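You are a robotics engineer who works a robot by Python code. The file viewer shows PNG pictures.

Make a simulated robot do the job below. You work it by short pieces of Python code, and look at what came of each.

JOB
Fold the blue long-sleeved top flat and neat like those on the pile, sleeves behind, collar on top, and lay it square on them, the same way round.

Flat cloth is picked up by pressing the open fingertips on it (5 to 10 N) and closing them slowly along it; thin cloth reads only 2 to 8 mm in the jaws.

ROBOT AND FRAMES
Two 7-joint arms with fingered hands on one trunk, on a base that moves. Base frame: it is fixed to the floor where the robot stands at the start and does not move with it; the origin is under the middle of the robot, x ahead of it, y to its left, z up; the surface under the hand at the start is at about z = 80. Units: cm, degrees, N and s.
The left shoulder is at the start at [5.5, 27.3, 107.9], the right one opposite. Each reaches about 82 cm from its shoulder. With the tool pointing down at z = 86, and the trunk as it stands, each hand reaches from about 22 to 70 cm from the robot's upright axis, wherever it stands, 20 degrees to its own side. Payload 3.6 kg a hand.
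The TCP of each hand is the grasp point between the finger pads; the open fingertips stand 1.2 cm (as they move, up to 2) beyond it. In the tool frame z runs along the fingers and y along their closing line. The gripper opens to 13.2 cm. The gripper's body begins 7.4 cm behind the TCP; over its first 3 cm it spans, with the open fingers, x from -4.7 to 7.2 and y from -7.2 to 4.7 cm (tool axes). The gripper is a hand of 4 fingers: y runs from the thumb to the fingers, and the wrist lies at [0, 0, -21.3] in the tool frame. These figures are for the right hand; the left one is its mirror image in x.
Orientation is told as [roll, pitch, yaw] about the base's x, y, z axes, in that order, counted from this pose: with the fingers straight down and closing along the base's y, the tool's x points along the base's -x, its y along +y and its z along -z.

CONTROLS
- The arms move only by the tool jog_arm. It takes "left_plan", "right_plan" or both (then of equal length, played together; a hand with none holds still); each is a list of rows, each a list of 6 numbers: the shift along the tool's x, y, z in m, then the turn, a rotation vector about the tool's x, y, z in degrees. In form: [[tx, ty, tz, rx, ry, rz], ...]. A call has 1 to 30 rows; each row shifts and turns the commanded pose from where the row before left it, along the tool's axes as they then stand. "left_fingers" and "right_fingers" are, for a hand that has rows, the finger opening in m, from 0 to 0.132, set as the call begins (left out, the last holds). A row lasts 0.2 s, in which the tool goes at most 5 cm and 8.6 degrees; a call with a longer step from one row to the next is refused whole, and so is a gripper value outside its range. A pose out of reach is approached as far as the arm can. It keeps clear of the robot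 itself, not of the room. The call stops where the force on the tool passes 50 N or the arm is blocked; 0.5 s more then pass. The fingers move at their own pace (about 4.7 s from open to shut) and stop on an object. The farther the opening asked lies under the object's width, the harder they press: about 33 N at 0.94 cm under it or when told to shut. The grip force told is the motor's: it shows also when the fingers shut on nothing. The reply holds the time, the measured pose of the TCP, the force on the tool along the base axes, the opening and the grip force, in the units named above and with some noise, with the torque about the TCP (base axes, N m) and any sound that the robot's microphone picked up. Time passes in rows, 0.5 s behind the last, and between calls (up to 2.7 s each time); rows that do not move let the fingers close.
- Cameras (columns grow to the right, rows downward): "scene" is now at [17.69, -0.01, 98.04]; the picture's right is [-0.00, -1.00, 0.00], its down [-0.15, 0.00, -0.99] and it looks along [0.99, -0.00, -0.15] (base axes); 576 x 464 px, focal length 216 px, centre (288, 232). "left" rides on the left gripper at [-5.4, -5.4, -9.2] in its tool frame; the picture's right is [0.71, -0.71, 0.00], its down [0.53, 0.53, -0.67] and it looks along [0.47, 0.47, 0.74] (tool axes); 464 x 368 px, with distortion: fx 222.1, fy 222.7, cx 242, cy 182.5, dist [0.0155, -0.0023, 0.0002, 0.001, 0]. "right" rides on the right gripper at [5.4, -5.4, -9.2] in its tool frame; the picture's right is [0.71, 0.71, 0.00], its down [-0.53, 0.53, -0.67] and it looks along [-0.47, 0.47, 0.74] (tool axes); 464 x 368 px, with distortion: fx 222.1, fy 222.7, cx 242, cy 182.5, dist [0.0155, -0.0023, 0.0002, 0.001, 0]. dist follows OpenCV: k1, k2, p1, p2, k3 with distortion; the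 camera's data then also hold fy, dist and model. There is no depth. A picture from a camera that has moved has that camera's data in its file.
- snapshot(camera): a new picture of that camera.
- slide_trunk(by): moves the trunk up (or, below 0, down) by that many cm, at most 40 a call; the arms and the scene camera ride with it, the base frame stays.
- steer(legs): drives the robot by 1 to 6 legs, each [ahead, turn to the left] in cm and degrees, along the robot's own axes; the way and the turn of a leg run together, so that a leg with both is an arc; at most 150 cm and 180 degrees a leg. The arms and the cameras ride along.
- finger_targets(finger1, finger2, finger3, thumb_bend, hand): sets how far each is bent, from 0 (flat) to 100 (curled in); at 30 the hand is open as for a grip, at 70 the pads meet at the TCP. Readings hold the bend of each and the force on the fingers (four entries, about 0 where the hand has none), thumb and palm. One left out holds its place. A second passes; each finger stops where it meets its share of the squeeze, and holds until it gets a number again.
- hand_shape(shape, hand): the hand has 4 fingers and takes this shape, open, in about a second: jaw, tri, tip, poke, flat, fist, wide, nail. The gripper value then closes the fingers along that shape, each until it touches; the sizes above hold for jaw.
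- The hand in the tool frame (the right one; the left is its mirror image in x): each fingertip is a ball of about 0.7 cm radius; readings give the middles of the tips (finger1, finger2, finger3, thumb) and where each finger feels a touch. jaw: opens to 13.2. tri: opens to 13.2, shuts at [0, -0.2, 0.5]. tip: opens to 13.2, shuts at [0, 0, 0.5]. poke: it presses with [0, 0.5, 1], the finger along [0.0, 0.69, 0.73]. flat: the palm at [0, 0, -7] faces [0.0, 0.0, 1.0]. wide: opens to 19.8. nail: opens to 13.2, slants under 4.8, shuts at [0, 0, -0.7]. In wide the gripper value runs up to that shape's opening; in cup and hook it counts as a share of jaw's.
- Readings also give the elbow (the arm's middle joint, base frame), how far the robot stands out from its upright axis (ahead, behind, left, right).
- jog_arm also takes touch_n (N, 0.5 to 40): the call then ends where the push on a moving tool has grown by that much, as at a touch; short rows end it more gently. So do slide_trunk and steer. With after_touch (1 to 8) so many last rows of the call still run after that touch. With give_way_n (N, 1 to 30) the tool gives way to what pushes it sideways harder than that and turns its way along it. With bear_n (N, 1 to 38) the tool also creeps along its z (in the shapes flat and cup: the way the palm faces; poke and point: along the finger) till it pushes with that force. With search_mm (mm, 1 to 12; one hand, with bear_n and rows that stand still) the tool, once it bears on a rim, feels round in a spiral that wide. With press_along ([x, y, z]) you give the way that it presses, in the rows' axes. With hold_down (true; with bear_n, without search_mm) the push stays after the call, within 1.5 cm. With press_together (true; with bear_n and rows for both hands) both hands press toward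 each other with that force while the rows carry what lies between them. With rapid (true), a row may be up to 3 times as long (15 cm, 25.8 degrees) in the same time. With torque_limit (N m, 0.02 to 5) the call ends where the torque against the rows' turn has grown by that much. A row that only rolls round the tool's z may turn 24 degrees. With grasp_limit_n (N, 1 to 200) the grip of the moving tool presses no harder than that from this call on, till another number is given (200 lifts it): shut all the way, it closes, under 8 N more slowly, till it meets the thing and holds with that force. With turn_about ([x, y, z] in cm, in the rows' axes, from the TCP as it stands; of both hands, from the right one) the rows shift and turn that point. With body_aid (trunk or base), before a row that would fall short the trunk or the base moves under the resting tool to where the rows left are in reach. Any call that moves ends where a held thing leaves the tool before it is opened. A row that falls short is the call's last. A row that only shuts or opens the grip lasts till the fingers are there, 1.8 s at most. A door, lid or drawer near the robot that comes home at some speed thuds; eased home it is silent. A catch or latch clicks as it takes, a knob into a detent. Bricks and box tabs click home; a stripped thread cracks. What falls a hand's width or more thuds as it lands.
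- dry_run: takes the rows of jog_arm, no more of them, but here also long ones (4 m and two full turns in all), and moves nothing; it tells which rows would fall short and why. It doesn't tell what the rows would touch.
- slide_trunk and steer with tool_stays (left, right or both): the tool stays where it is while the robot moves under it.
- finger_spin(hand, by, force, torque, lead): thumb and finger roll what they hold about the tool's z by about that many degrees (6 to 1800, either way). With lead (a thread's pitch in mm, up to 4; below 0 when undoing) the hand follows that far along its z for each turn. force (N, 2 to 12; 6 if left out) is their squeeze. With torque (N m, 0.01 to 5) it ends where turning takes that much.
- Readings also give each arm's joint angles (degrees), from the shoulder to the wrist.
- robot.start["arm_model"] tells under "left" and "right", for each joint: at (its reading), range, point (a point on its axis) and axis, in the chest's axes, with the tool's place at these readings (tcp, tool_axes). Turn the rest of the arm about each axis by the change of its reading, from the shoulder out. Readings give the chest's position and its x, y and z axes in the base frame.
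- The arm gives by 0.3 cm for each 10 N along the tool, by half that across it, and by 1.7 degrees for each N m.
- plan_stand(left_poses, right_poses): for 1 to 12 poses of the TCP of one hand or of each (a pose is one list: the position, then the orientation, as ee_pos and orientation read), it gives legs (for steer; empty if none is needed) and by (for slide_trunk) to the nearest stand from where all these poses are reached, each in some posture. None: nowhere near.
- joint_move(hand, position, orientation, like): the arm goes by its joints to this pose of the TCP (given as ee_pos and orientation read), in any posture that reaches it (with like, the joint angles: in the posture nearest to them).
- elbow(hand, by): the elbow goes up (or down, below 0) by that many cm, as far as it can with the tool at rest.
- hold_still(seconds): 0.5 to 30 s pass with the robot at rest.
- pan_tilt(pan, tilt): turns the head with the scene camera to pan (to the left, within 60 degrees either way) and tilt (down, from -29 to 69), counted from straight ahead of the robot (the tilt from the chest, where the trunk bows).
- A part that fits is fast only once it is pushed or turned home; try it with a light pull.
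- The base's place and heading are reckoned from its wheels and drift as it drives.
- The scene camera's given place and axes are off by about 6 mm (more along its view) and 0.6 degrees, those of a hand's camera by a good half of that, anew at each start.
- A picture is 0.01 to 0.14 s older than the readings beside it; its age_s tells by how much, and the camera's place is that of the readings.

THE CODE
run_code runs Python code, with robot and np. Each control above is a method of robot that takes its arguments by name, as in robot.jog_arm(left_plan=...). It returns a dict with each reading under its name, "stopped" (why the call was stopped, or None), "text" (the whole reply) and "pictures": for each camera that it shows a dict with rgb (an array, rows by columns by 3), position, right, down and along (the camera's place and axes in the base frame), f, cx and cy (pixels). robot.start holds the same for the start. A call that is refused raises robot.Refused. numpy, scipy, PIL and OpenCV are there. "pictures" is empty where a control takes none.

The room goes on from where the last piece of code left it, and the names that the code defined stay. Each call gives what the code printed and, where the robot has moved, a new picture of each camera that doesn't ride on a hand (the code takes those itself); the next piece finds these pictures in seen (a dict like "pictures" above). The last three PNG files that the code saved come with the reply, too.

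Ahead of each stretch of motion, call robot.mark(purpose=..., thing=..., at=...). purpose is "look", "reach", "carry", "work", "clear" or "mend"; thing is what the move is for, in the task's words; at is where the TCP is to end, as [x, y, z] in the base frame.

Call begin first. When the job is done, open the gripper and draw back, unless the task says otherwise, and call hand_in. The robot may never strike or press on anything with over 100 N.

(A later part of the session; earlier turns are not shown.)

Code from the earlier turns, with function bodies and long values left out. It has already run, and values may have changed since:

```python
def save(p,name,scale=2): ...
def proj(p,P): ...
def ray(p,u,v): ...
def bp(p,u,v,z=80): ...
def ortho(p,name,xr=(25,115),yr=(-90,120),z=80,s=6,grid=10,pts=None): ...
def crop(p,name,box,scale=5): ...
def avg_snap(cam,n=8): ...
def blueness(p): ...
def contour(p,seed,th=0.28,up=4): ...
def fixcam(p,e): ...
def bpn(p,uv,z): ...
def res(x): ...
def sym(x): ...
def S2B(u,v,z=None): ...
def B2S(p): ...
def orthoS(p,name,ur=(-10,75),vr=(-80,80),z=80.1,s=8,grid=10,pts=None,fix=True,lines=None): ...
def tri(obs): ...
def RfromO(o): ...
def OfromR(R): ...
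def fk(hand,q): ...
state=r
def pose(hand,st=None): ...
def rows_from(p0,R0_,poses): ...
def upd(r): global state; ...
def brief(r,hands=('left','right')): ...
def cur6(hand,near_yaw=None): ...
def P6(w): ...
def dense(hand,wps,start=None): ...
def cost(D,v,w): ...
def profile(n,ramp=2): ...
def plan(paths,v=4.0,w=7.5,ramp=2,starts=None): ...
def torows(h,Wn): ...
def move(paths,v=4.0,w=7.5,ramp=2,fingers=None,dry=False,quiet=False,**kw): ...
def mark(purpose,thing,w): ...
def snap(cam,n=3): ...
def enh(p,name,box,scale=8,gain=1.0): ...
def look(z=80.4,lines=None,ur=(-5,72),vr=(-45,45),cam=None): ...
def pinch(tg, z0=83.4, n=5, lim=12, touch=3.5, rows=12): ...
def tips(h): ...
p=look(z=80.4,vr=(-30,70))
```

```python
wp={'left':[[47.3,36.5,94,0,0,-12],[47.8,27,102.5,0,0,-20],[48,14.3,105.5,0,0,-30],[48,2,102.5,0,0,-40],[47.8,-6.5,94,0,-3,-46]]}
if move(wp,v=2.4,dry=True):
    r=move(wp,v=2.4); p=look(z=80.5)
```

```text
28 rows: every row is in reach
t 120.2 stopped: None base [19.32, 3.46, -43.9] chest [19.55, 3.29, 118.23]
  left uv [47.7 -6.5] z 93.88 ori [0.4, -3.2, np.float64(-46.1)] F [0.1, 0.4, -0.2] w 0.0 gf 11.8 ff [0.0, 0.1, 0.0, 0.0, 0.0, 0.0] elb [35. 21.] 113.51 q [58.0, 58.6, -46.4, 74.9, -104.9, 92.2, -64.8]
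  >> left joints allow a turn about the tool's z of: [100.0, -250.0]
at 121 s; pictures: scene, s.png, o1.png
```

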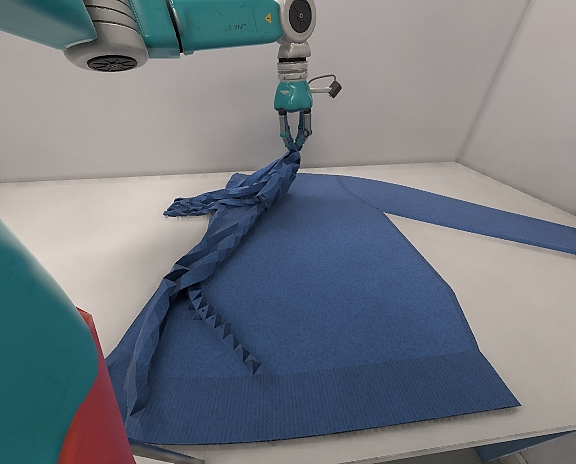

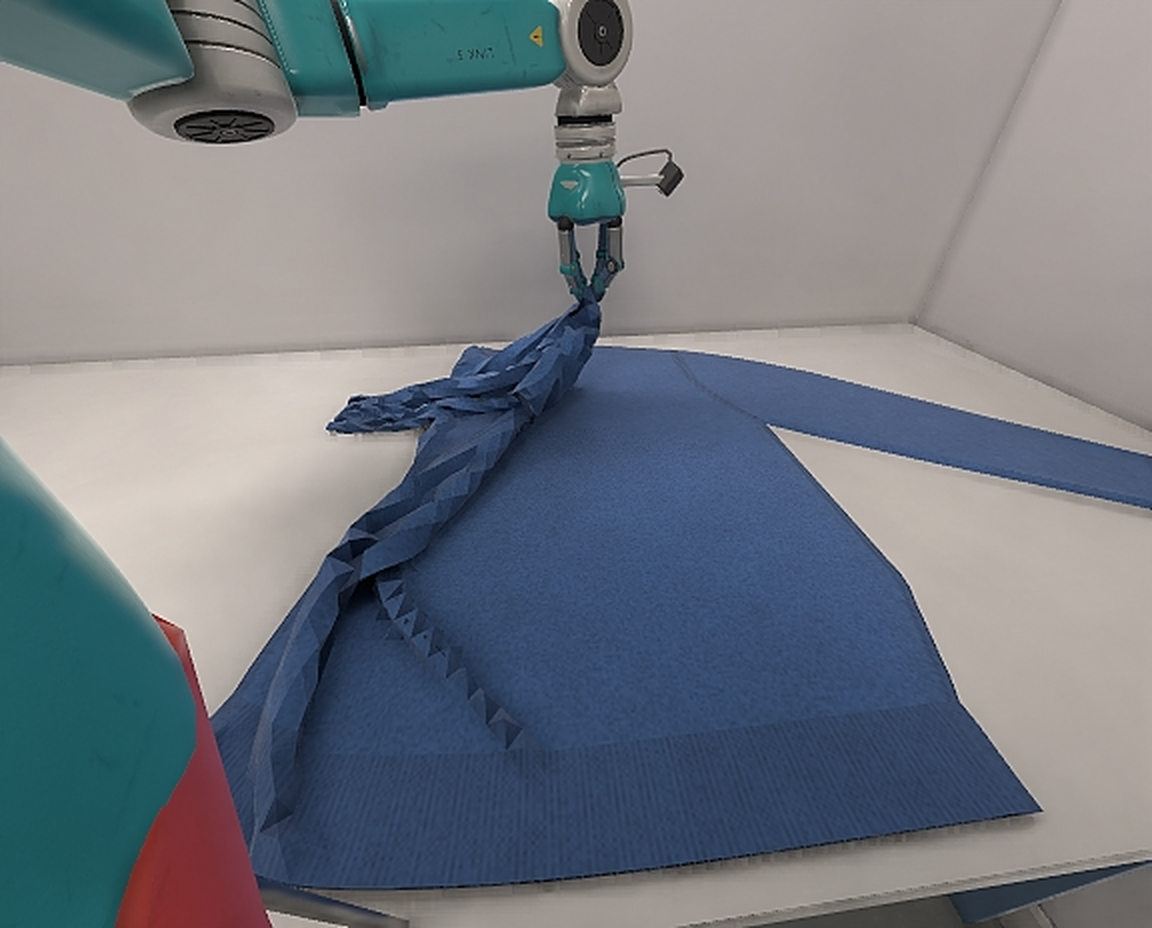

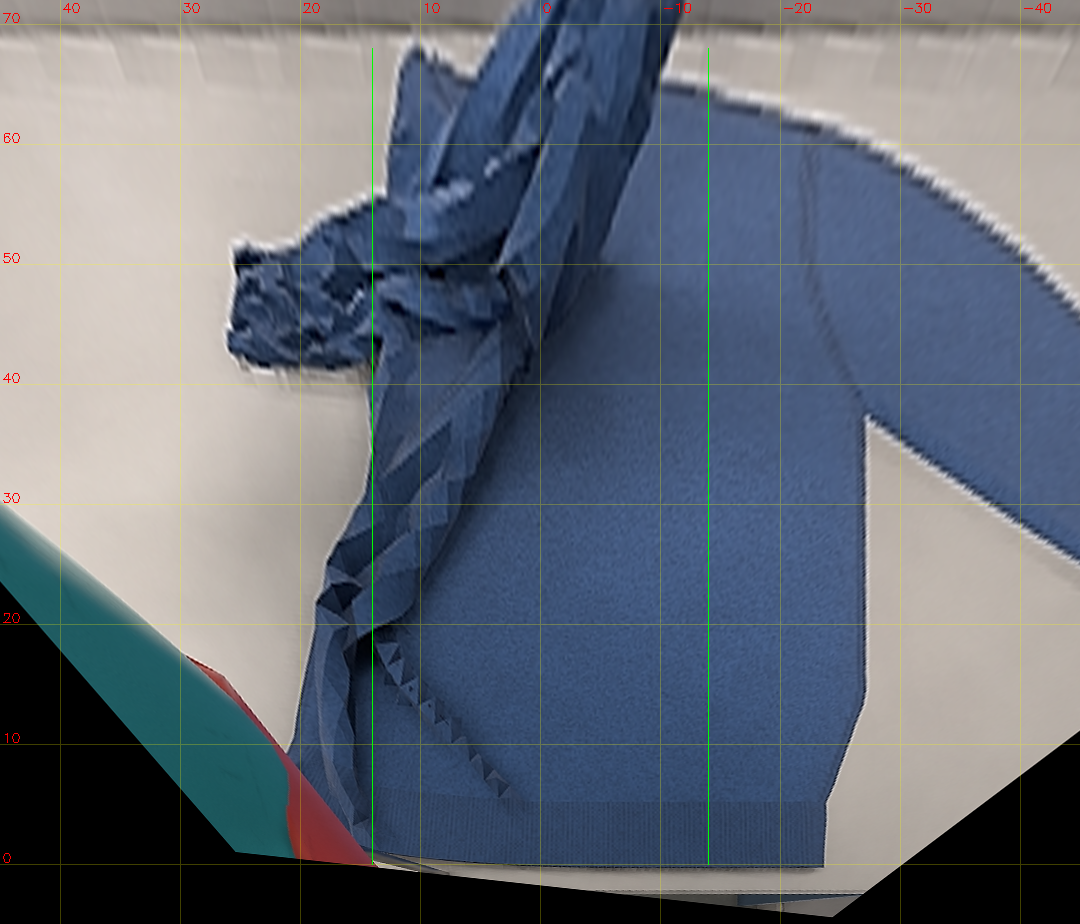

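```python
p=snap('scene',10); enh(p,'c1.png',(150,135,320,245),7)
pr=snap('right',6); save(pr,'right.png'); pl=snap('left',4); save(pl,'left.png')
```

```text
at 121 s; pictures: c1.png, right.png, left.png
```

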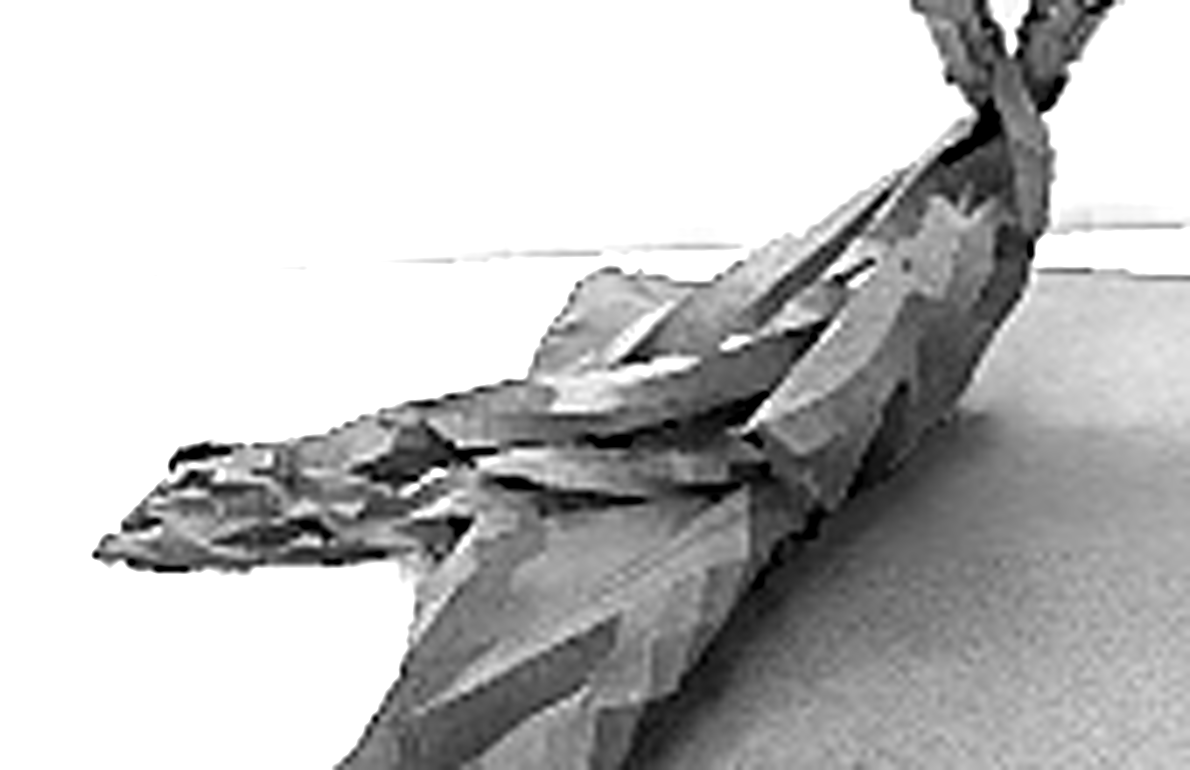

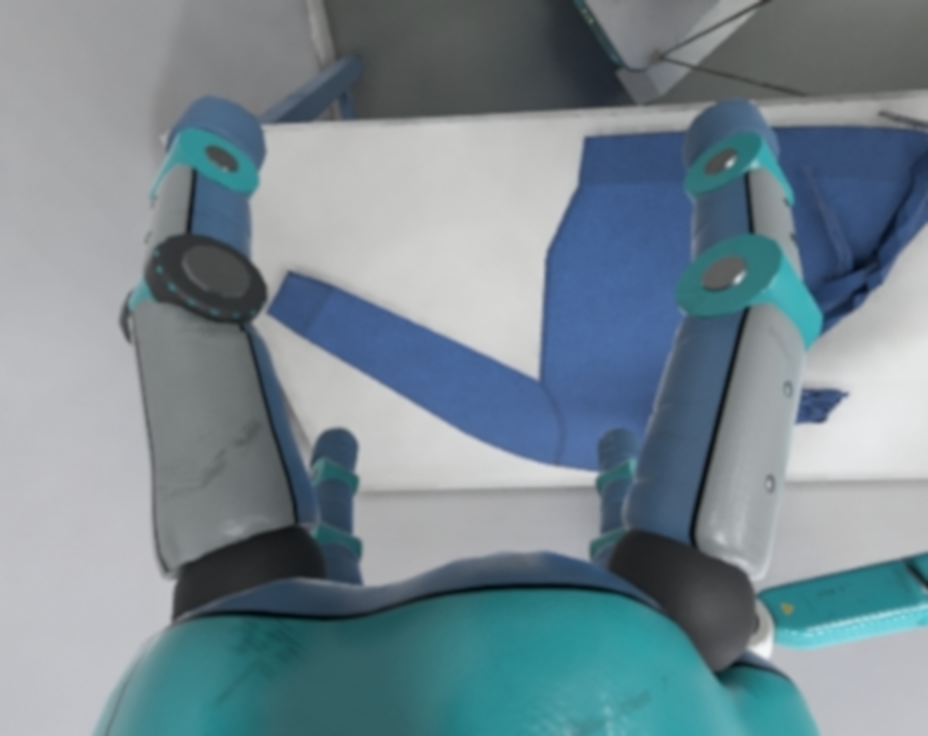

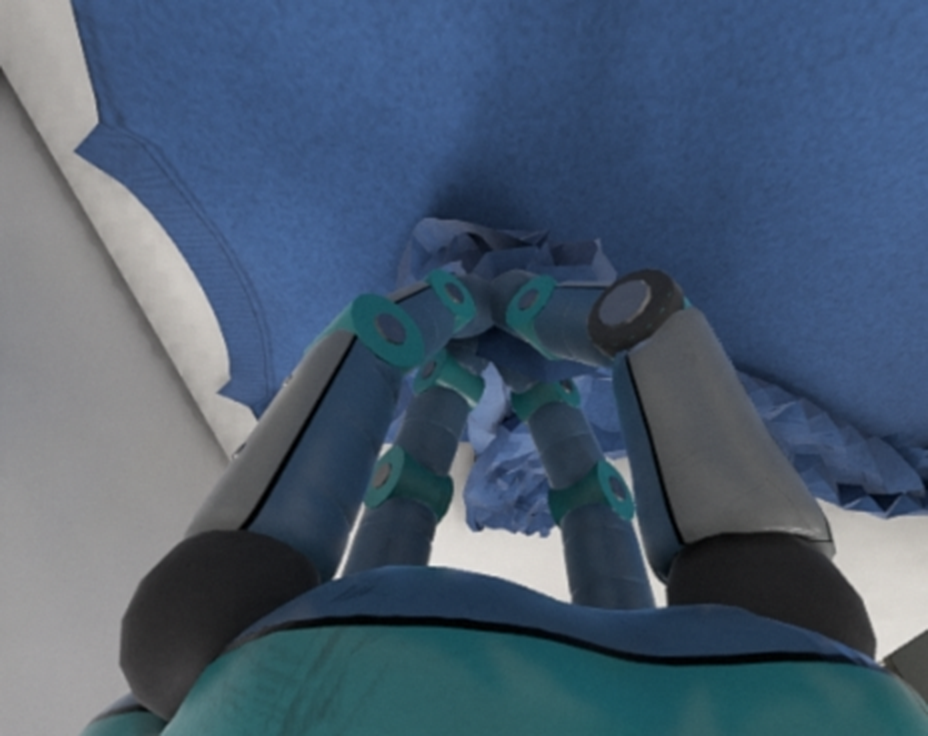

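```python
r=move({'left':[[47.5,-8.3,89,0,-4,-46],[47.3,-9,84,0,-5,-46]]},v=1.6,quiet=True)
mark('clear','root of the left sleeve',[47,-4,98])
r=upd(robot.jog_arm(left_plan=[[0,0,0,0,0,0]]*8,left_fingers=0.055))
r=move({'left':[[47.3,-8.5,90,0,-4,-46],[48,2,100,0,0,-42]]},v=3)
p=look(z=80.8); pl=snap('left',4); orthoS(pl,'o2.png',ur=(20,72),vr=(-25,35),s=16,z=81,grid=5,lines=[[(0,14),(68,14)]])
```

```text
t 127.9 stopped: None base [19.32, 3.45, -43.9] chest [19.54, 3.29, 118.2]
  left uv [48.1  2. ] z 99.98 ori [-0.2, -0.1, np.float64(-41.9)] F [0.4, 0.3, -0.1] w 5.62 gf 0.1 ff [0.0, 0.0, 0.0, 0.0, 0.1, 0.0] elb [35. 28.] 117.1 q [54.7, 72.5, -40.6, 84.1, -95.6, 99.1, -63.4]
  >> left joints allow a turn about the tool's z of: [100.0, -240.0]
at 128 s; pictures: scene, s.png, o1.png, o2.png
```

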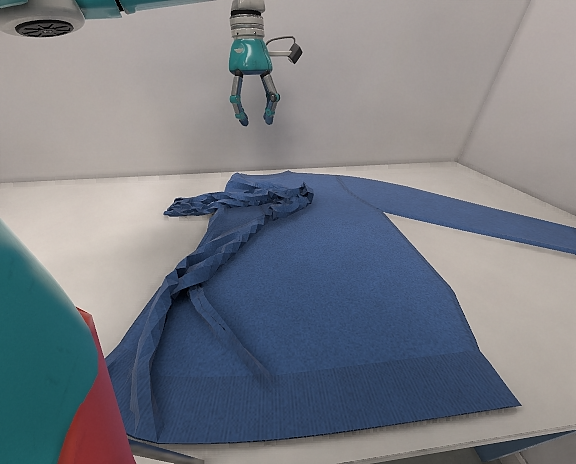

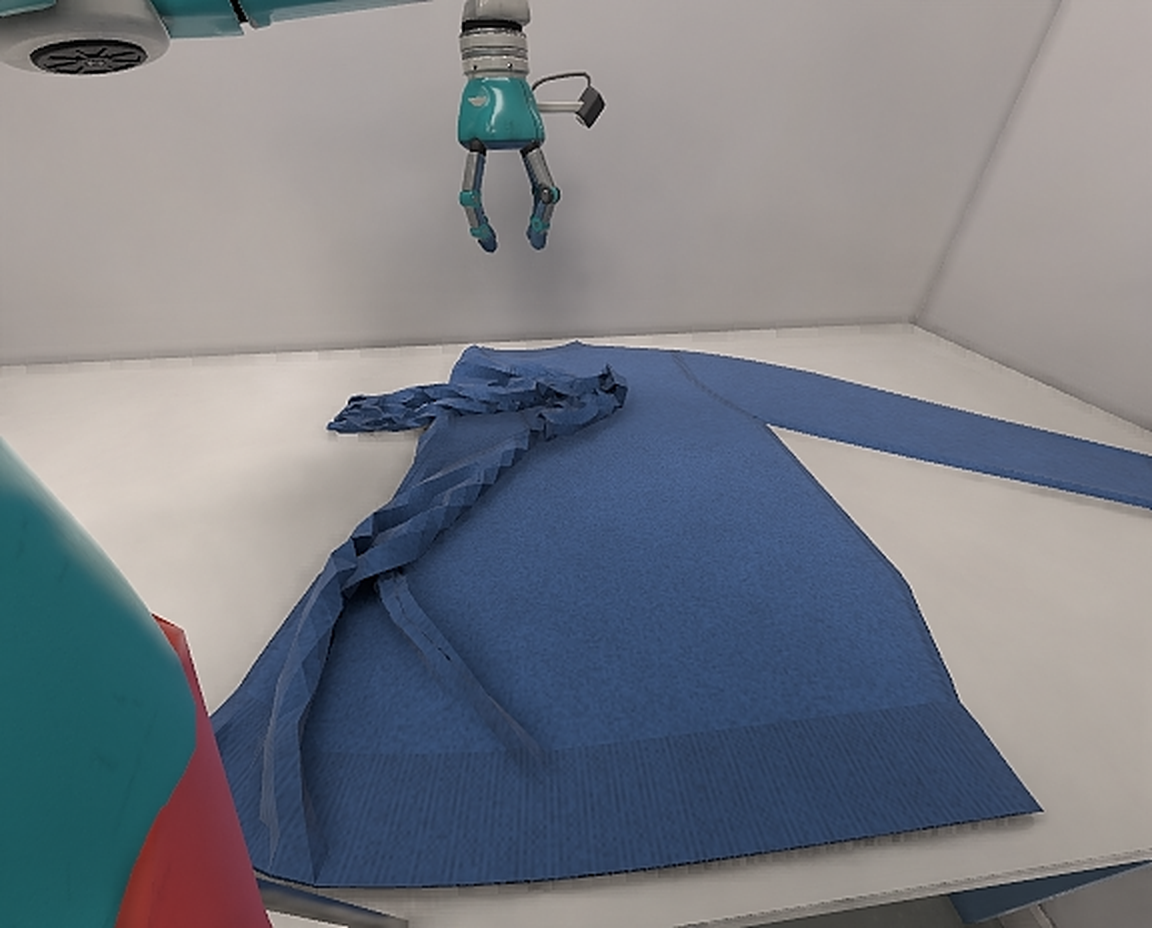

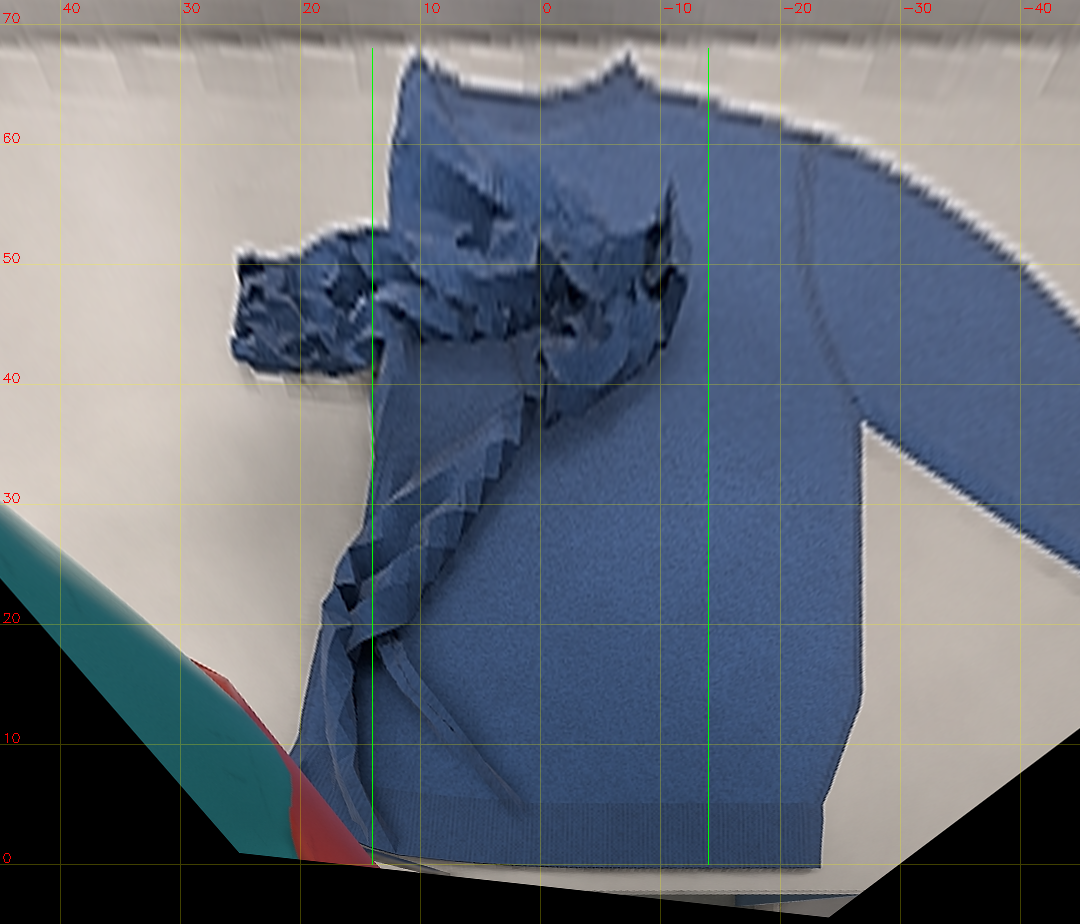

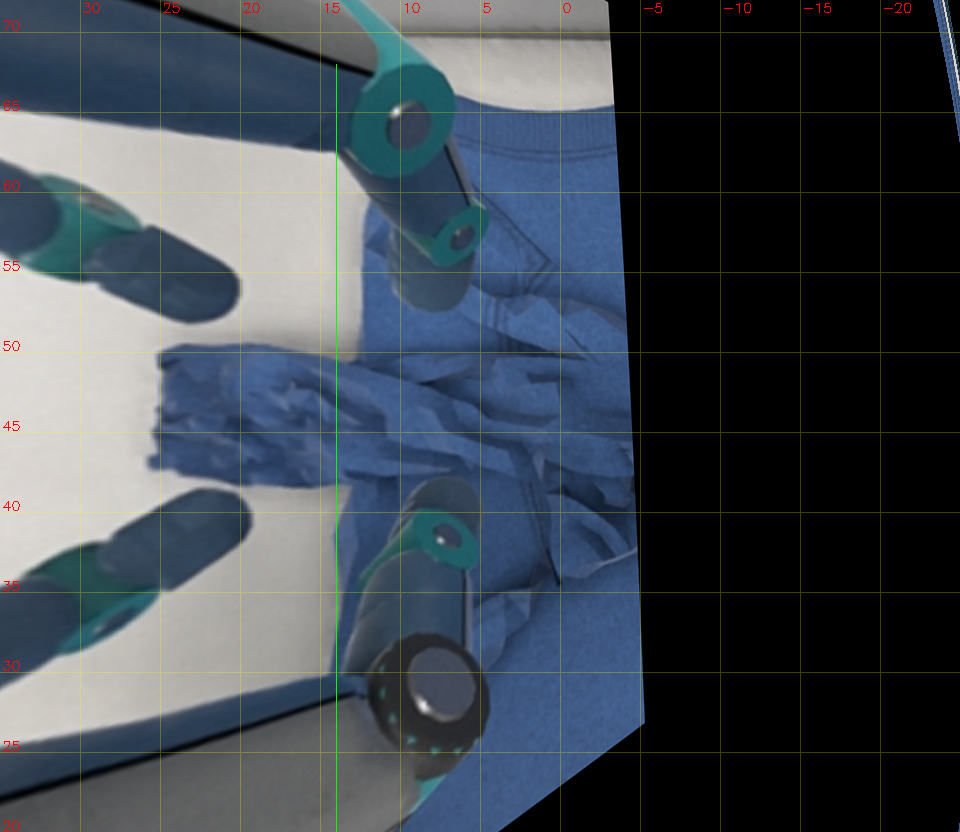

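```python
mark('reach','left sleeve cuff',[46.4,23.6,81])
r=move({'left':[[47,16,95,0,0,-44],[46.4,23.6,86.5,0,0,-45]]},v=3.2,fingers={'left':5.2})
pl=snap('left'); orthoS(pl,'o2.png',ur=(33,60),vr=(8,38),s=28,z=81,grid=5,pts=tips('left')); save(pl,'left.png')
```

```text
t 130.4 stopped: None base [19.32, 3.46, -43.9] chest [19.53, 3.31, 118.2]
  left uv [46.3 23.7] z 86.5 ori [-0.2, 0.1, np.float64(-44.7)] F [0.2, 0.2, -0.1] w 5.12 gf 0.1 ff [0.1, 0.0, 0.0, 0.1, 0.0, 0.1] elb [29. 42.] 122.0 q [11.3, 99.1, -39.0, 97.0, -83.0, 60.2, -82.7]
  >> left joints allow a turn about the tool's z of: [90.0, -250.0]
at 130 s; pictures: scene, o2.png, left.png
```

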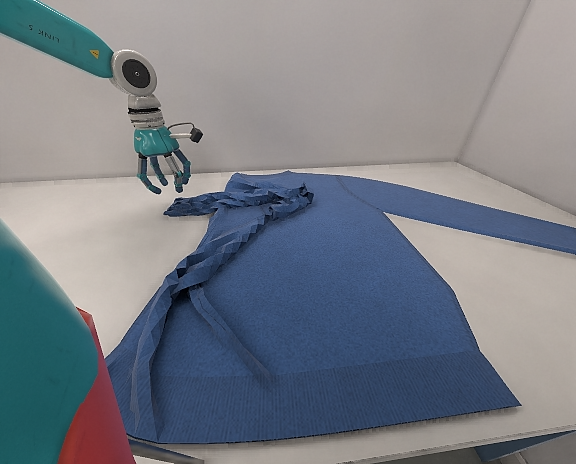

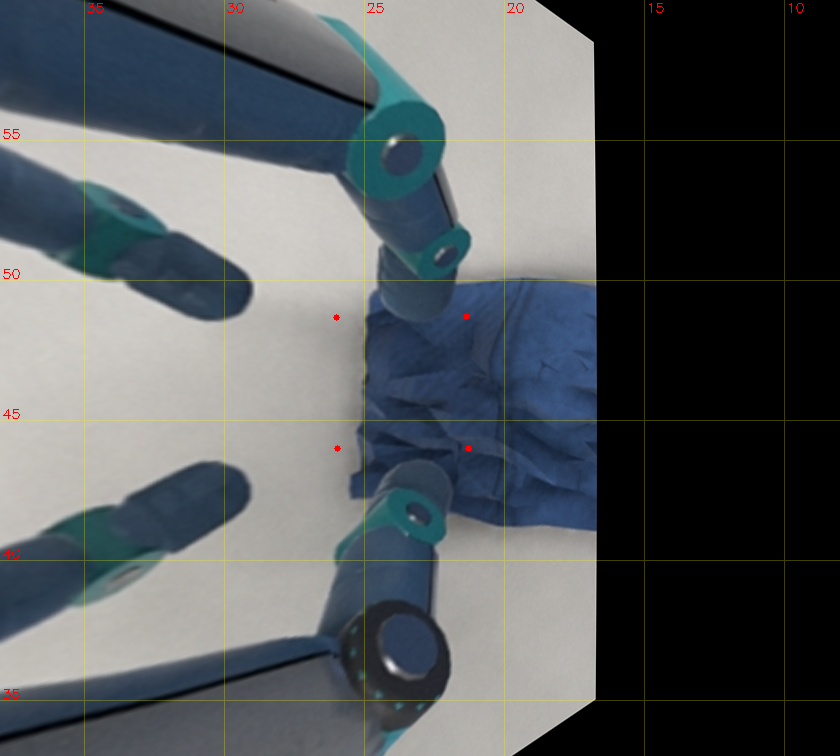

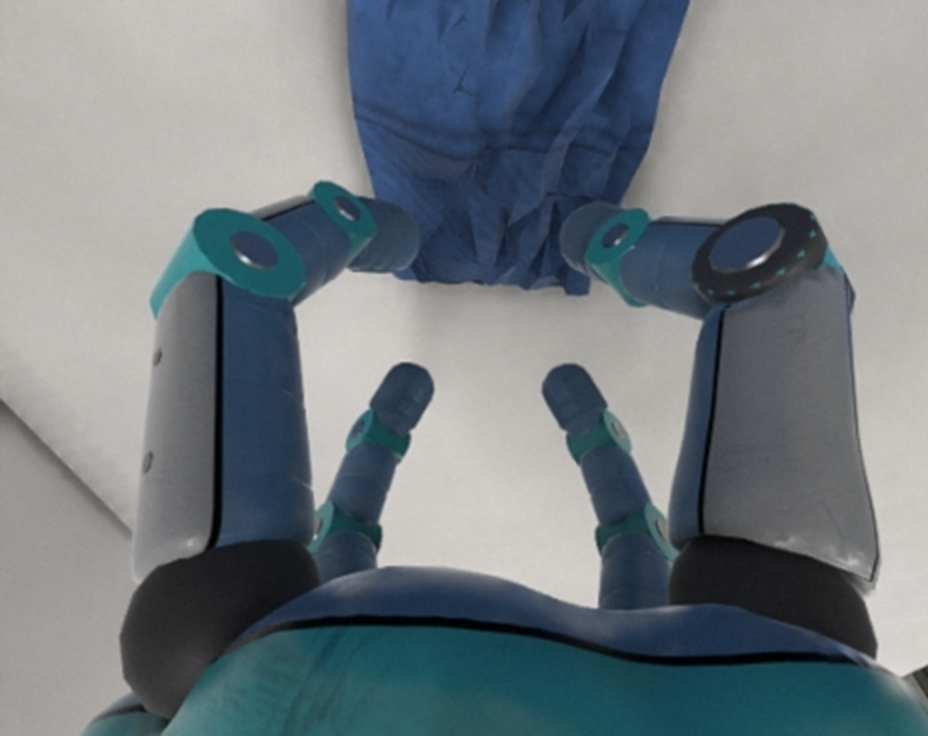

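```python
r=pinch({'left':[46.2,23.5,-45]},z0=82.6,n=6)
mark('work','lay the left sleeve down the back',[4,-7,84])
r=move({'left':[[47,25,83.3,0,0,-45],[49,28.5,84.5,0,0,-45]]},v=1.4)
p=look(z=80.8,cam='left')
```

```text
touch [('left', 81.37, [0.4, 0.5, 1.0])] stopped in row 6 (left hand): the force on the tool changed by as much as was asked; the commanded pose now lies on the row's line, as far along as the tool got
t 137.9 stopped: None base [19.32, 3.46, -43.9] chest [19.48, 3.29, 118.2]
  left uv [46.3 23.3] z 81.35 ori [0.2, 0.0, np.float64(-45.1)] F [0.7, 0.1, 6.3] w 0.42 gf 11.4 ff [0.0, 0.0, 0.0, 0.0, 0.0, 0.0] elb [29. 41.] 117.8 q [11.8, 91.5, -41.5, 93.1, -90.0, 58.6, -81.6]
  >> left joints allow a turn about the tool's z of: [90.0, -250.0]
[[-1.16, -0.03, 0.56], [-0.07, 0.65, 0.6], [1.35, 0.05, 0.35], [0.01, -0.74, 0.59]] [67.0, 69.0, 67.0, 70.0]
t 139.6 stopped: None base [19.32, 3.45, -43.9] chest [19.53, 3.31, 118.2]
  left uv [49.  28.6] z 84.23 ori [0.1, 0.2, np.float64(-45.1)] F [0.4, 0.0, 0.0] w 0.4 gf 11.8 ff [0.0, 0.0, 0.0, 0.0, 0.1, 0.0] elb [28. 42.] 120.82 q [7.3, 97.4, -39.5, 86.8, -79.2, 57.5, -94.7]
  >> left joints allow a turn about the tool's z of: [70.0, -260.0]
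at 140 s; pictures: scene, s.png, o1.png, left.png
```

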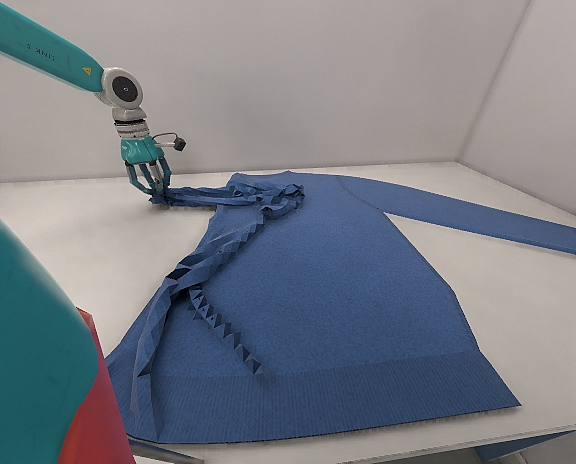

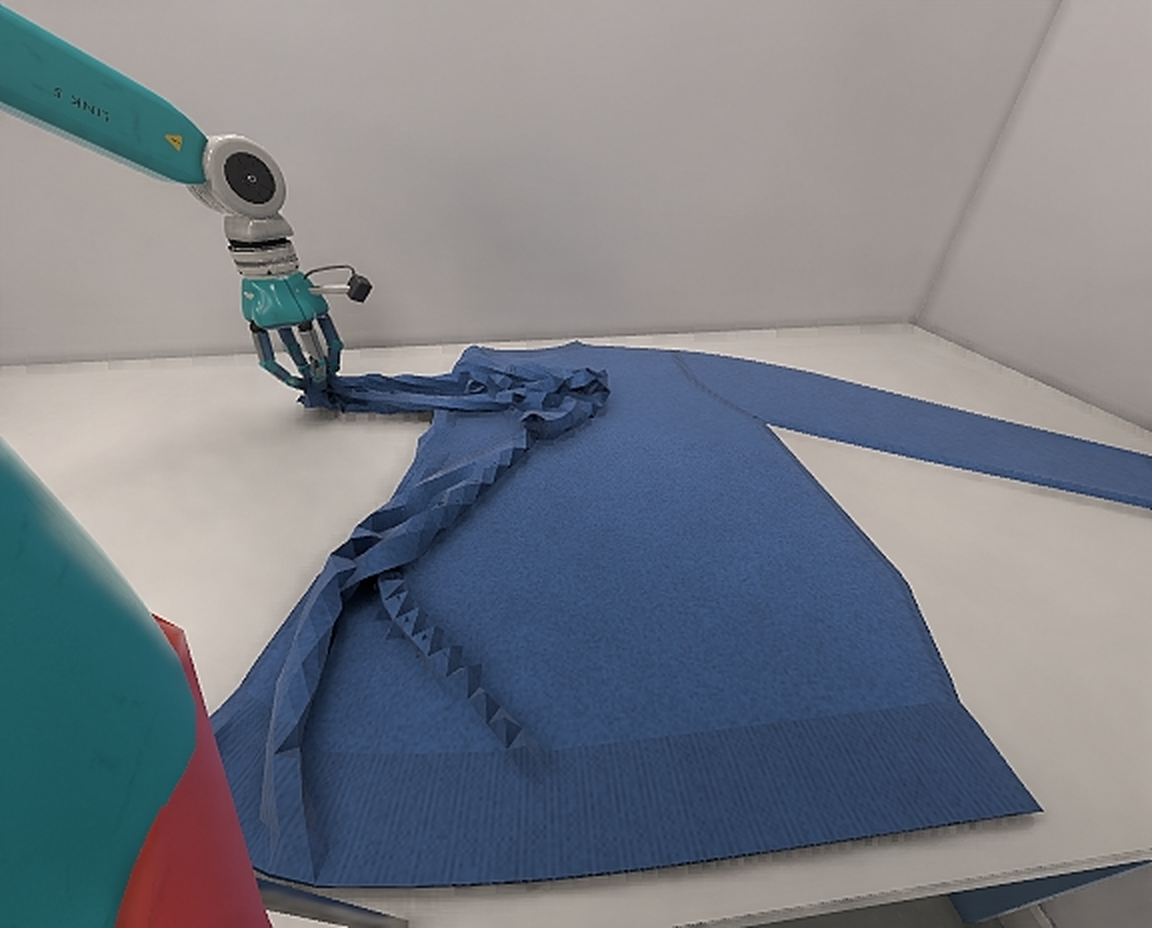

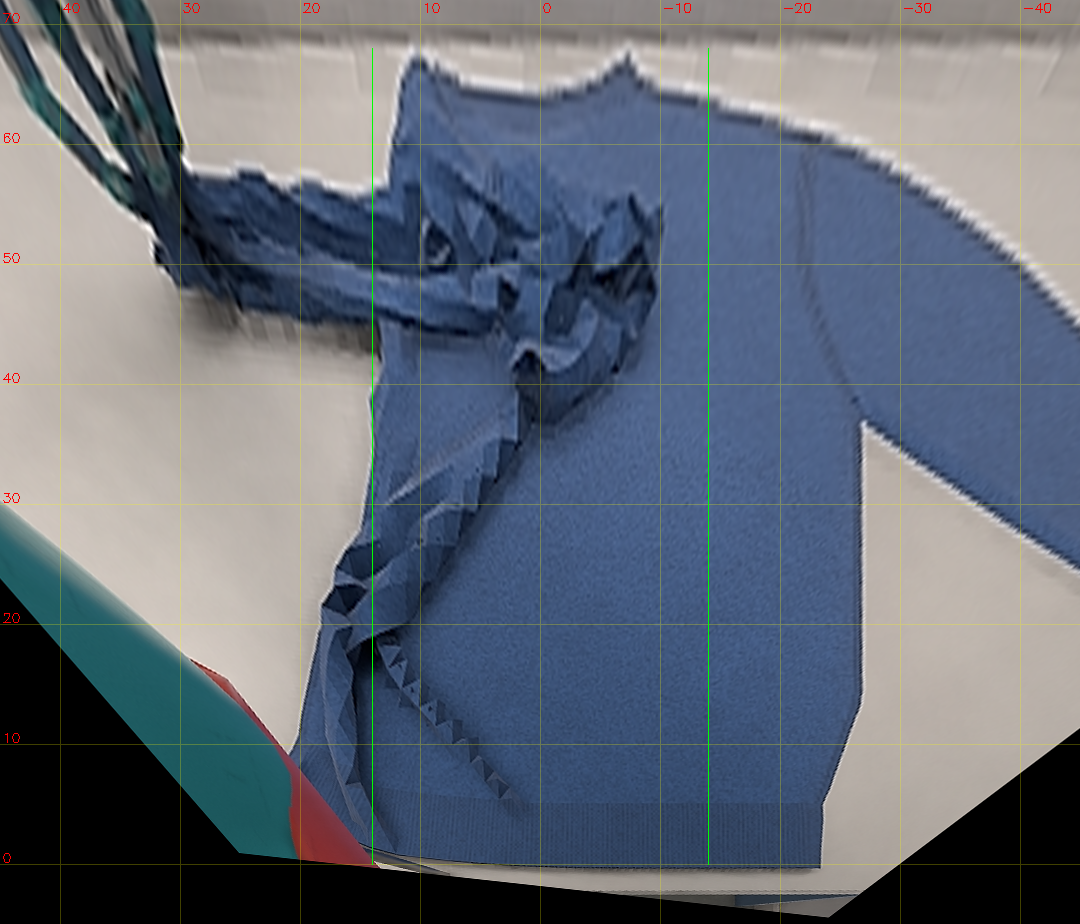

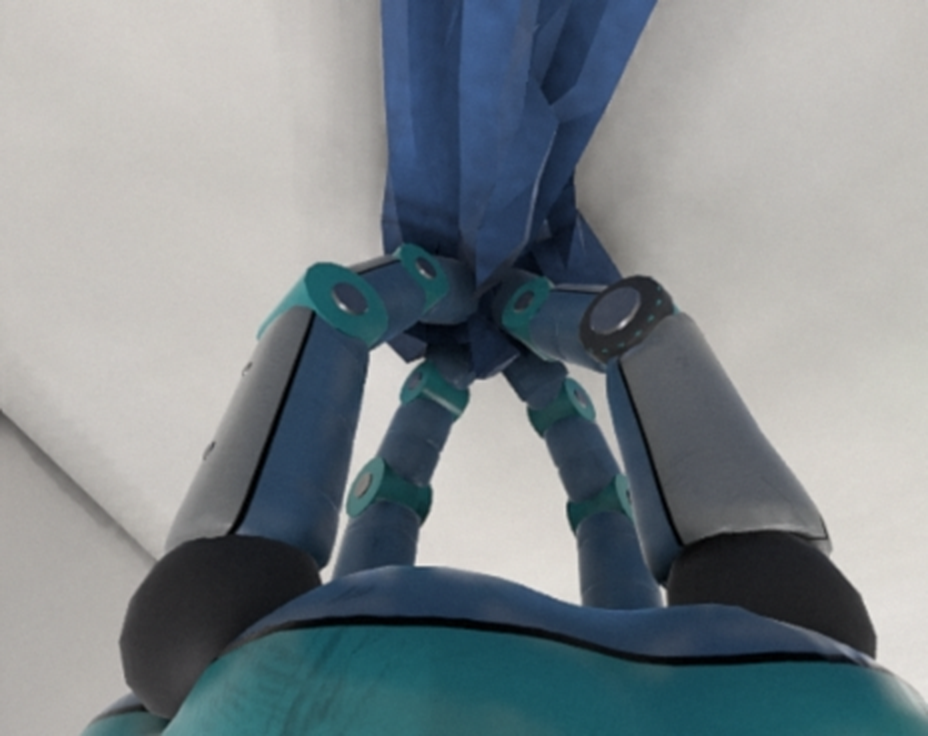

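```python
wp={'left':[[48,21,96,0,0,-38],[44,8,107,0,0,-15],[34,-3,108,0,0,10],[20,-7,99,0,0,32],[9,-7.5,89,0,5,42]]}
ok=move(wp,v=3,dry=True)
move({'left':wp['left']+[[4.5,-8,83.5,0,10,45]]},v=3,dry=True)
if ok:
    r=move(wp,v=3); p=look(z=80.8,cam='left')
```

```text
29 rows: every row is in reach
31 rows: every row is in reach
t 146.5 stopped: None base [19.32, 3.45, -43.9] chest [19.54, 3.28, 118.12]
  left uv [ 9.  -7.6] z 89.05 ori [-0.3, 4.9, np.float64(42.0)] F [0.4, 0.4, 0.2] w 0.38 gf 11.9 ff [0.0, 0.0, 0.0, 0.0, 0.0, 0.0] elb [32. 13.] 109.6 q [62.1, 42.6, -71.0, 130.4, -110.3, 88.7, 97.0]
  >> left joints allow a turn about the tool's z of: [280.0, -90.0]
at 147 s; pictures: scene, s.png, o1.png, left.png
```

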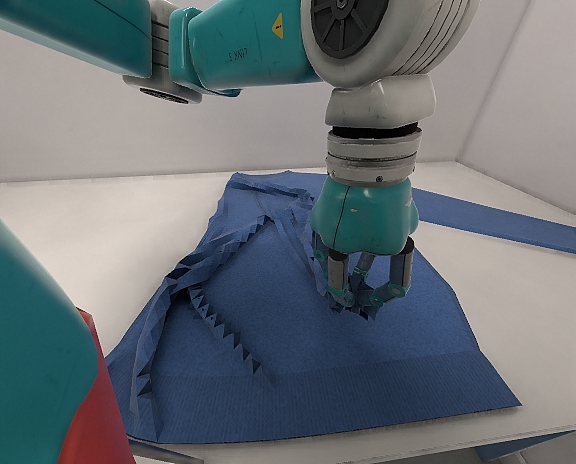

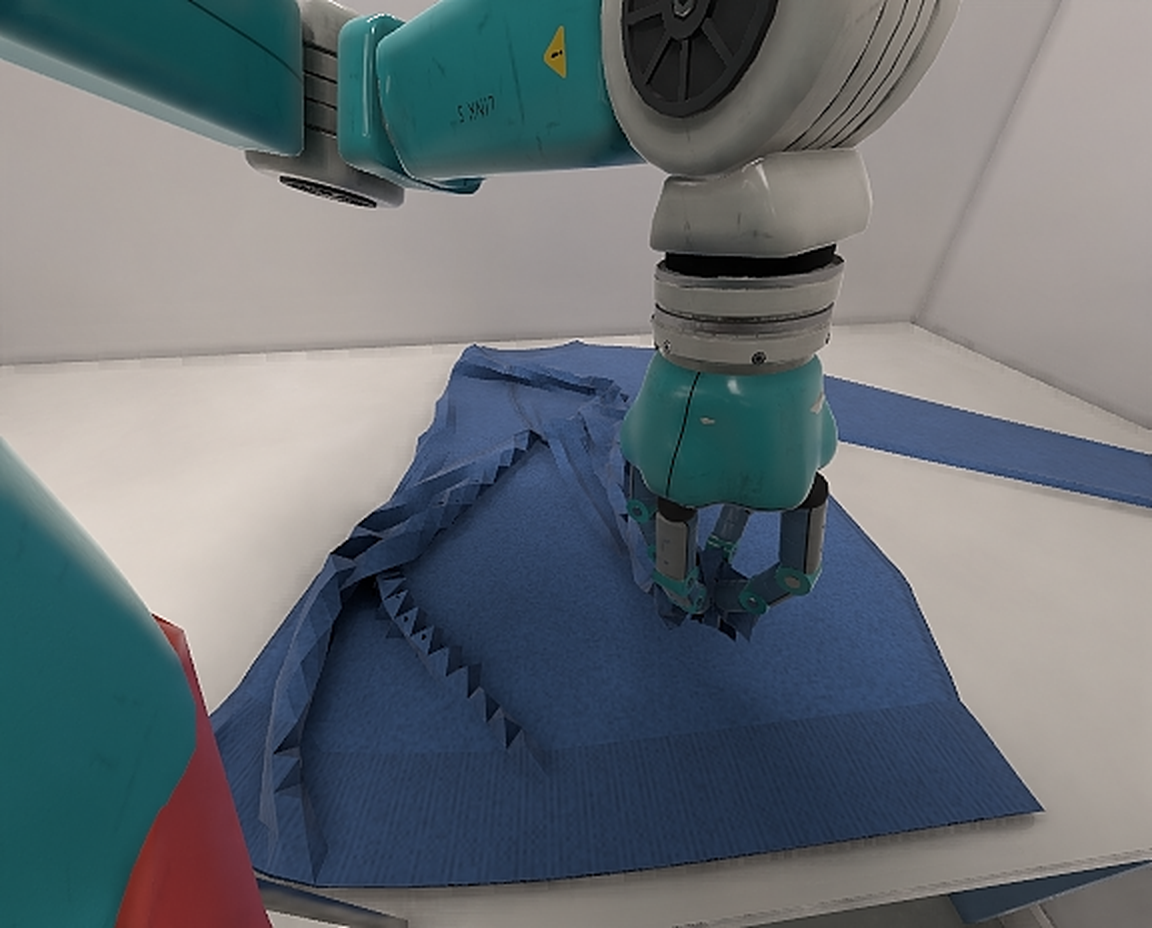

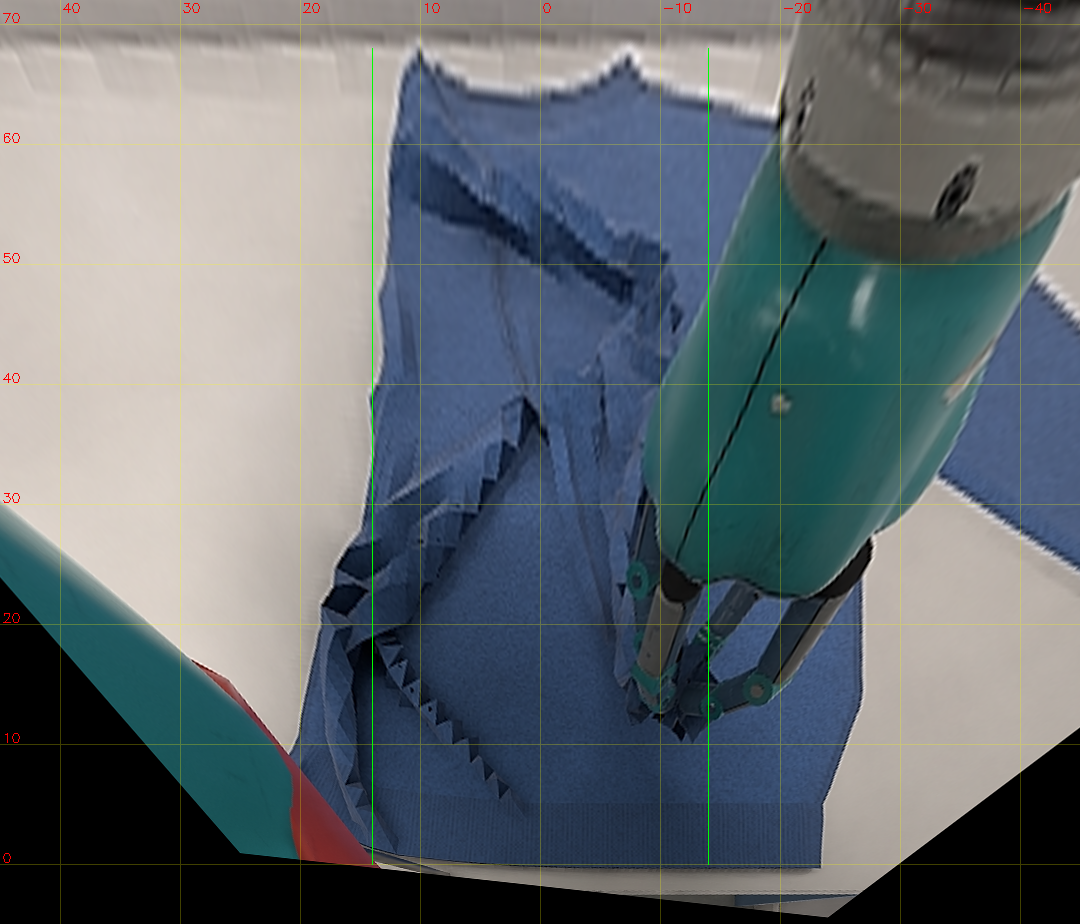

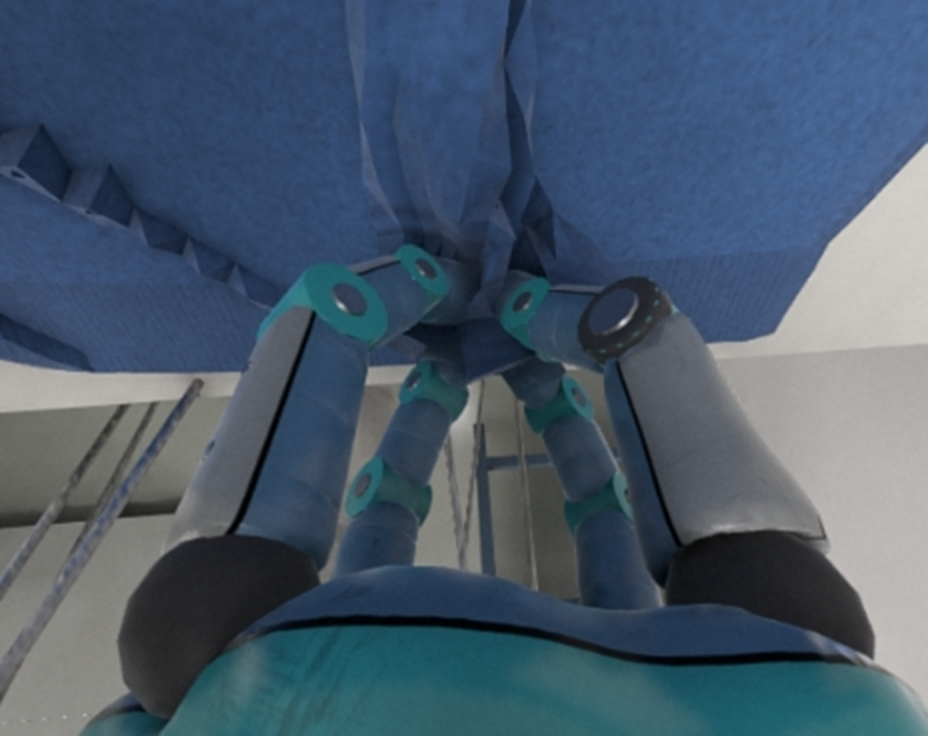

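```python
r=move({'left':[[6,-7.6,85,0,8,44],[3.6,-7.8,82.8,0,9,45]]},v=1.6)
mark('clear','left sleeve cuff',[14,-5,97])
r=upd(robot.jog_arm(left_plan=[[0,0,0,0,0,0]]*8,left_fingers=0.05))
r=move({'left':[[4.2,-7.6,88,0,9,44],[25,2,100,0,0,25],[52,6,97,0,-8,20]]},v=4)
p=look(z=80.6); pl=snap('left',4); save(pl,'left.png')
```

```text
t 148.7 stopped: None base [19.32, 3.45, -43.9] chest [19.54, 3.3, 118.12]
  left uv [ 3.6 -7.9] z 82.83 ori [0.2, 9.2, np.float64(45.4)] F [0.6, 0.6, 0.4] w 0.38 gf 12.1 ff [0.0, 0.0, 0.1, 0.0, 0.0, 0.0] elb [29. 12.] 103.71 q [54.1, 34.4, -77.5, 127.6, -124.4, 84.7, 103.7]
  >> left joints allow a turn about the tool's z of: [330.0, -100.0]
t 155.1 stopped: None base [19.32, 3.46, -43.9] chest [19.51, 3.32, 118.28]
  left uv [52.1  5.9] z 97.06 ori [-0.1, -7.9, np.float64(19.9)] F [0.1, 0.3, -0.1] w 5.05 gf 0.0 ff [0.0, 0.0, 0.0, 0.0, 0.1, 0.0] elb [35. 30.] 119.8 q [58.4, 79.6, -56.8, 84.3, -96.3, 86.1, -4.5]
  >> left joints allow a turn about the tool's z of: [160.0, -170.0]
at 155 s; pictures: scene, s.png, o1.png, left.png
```

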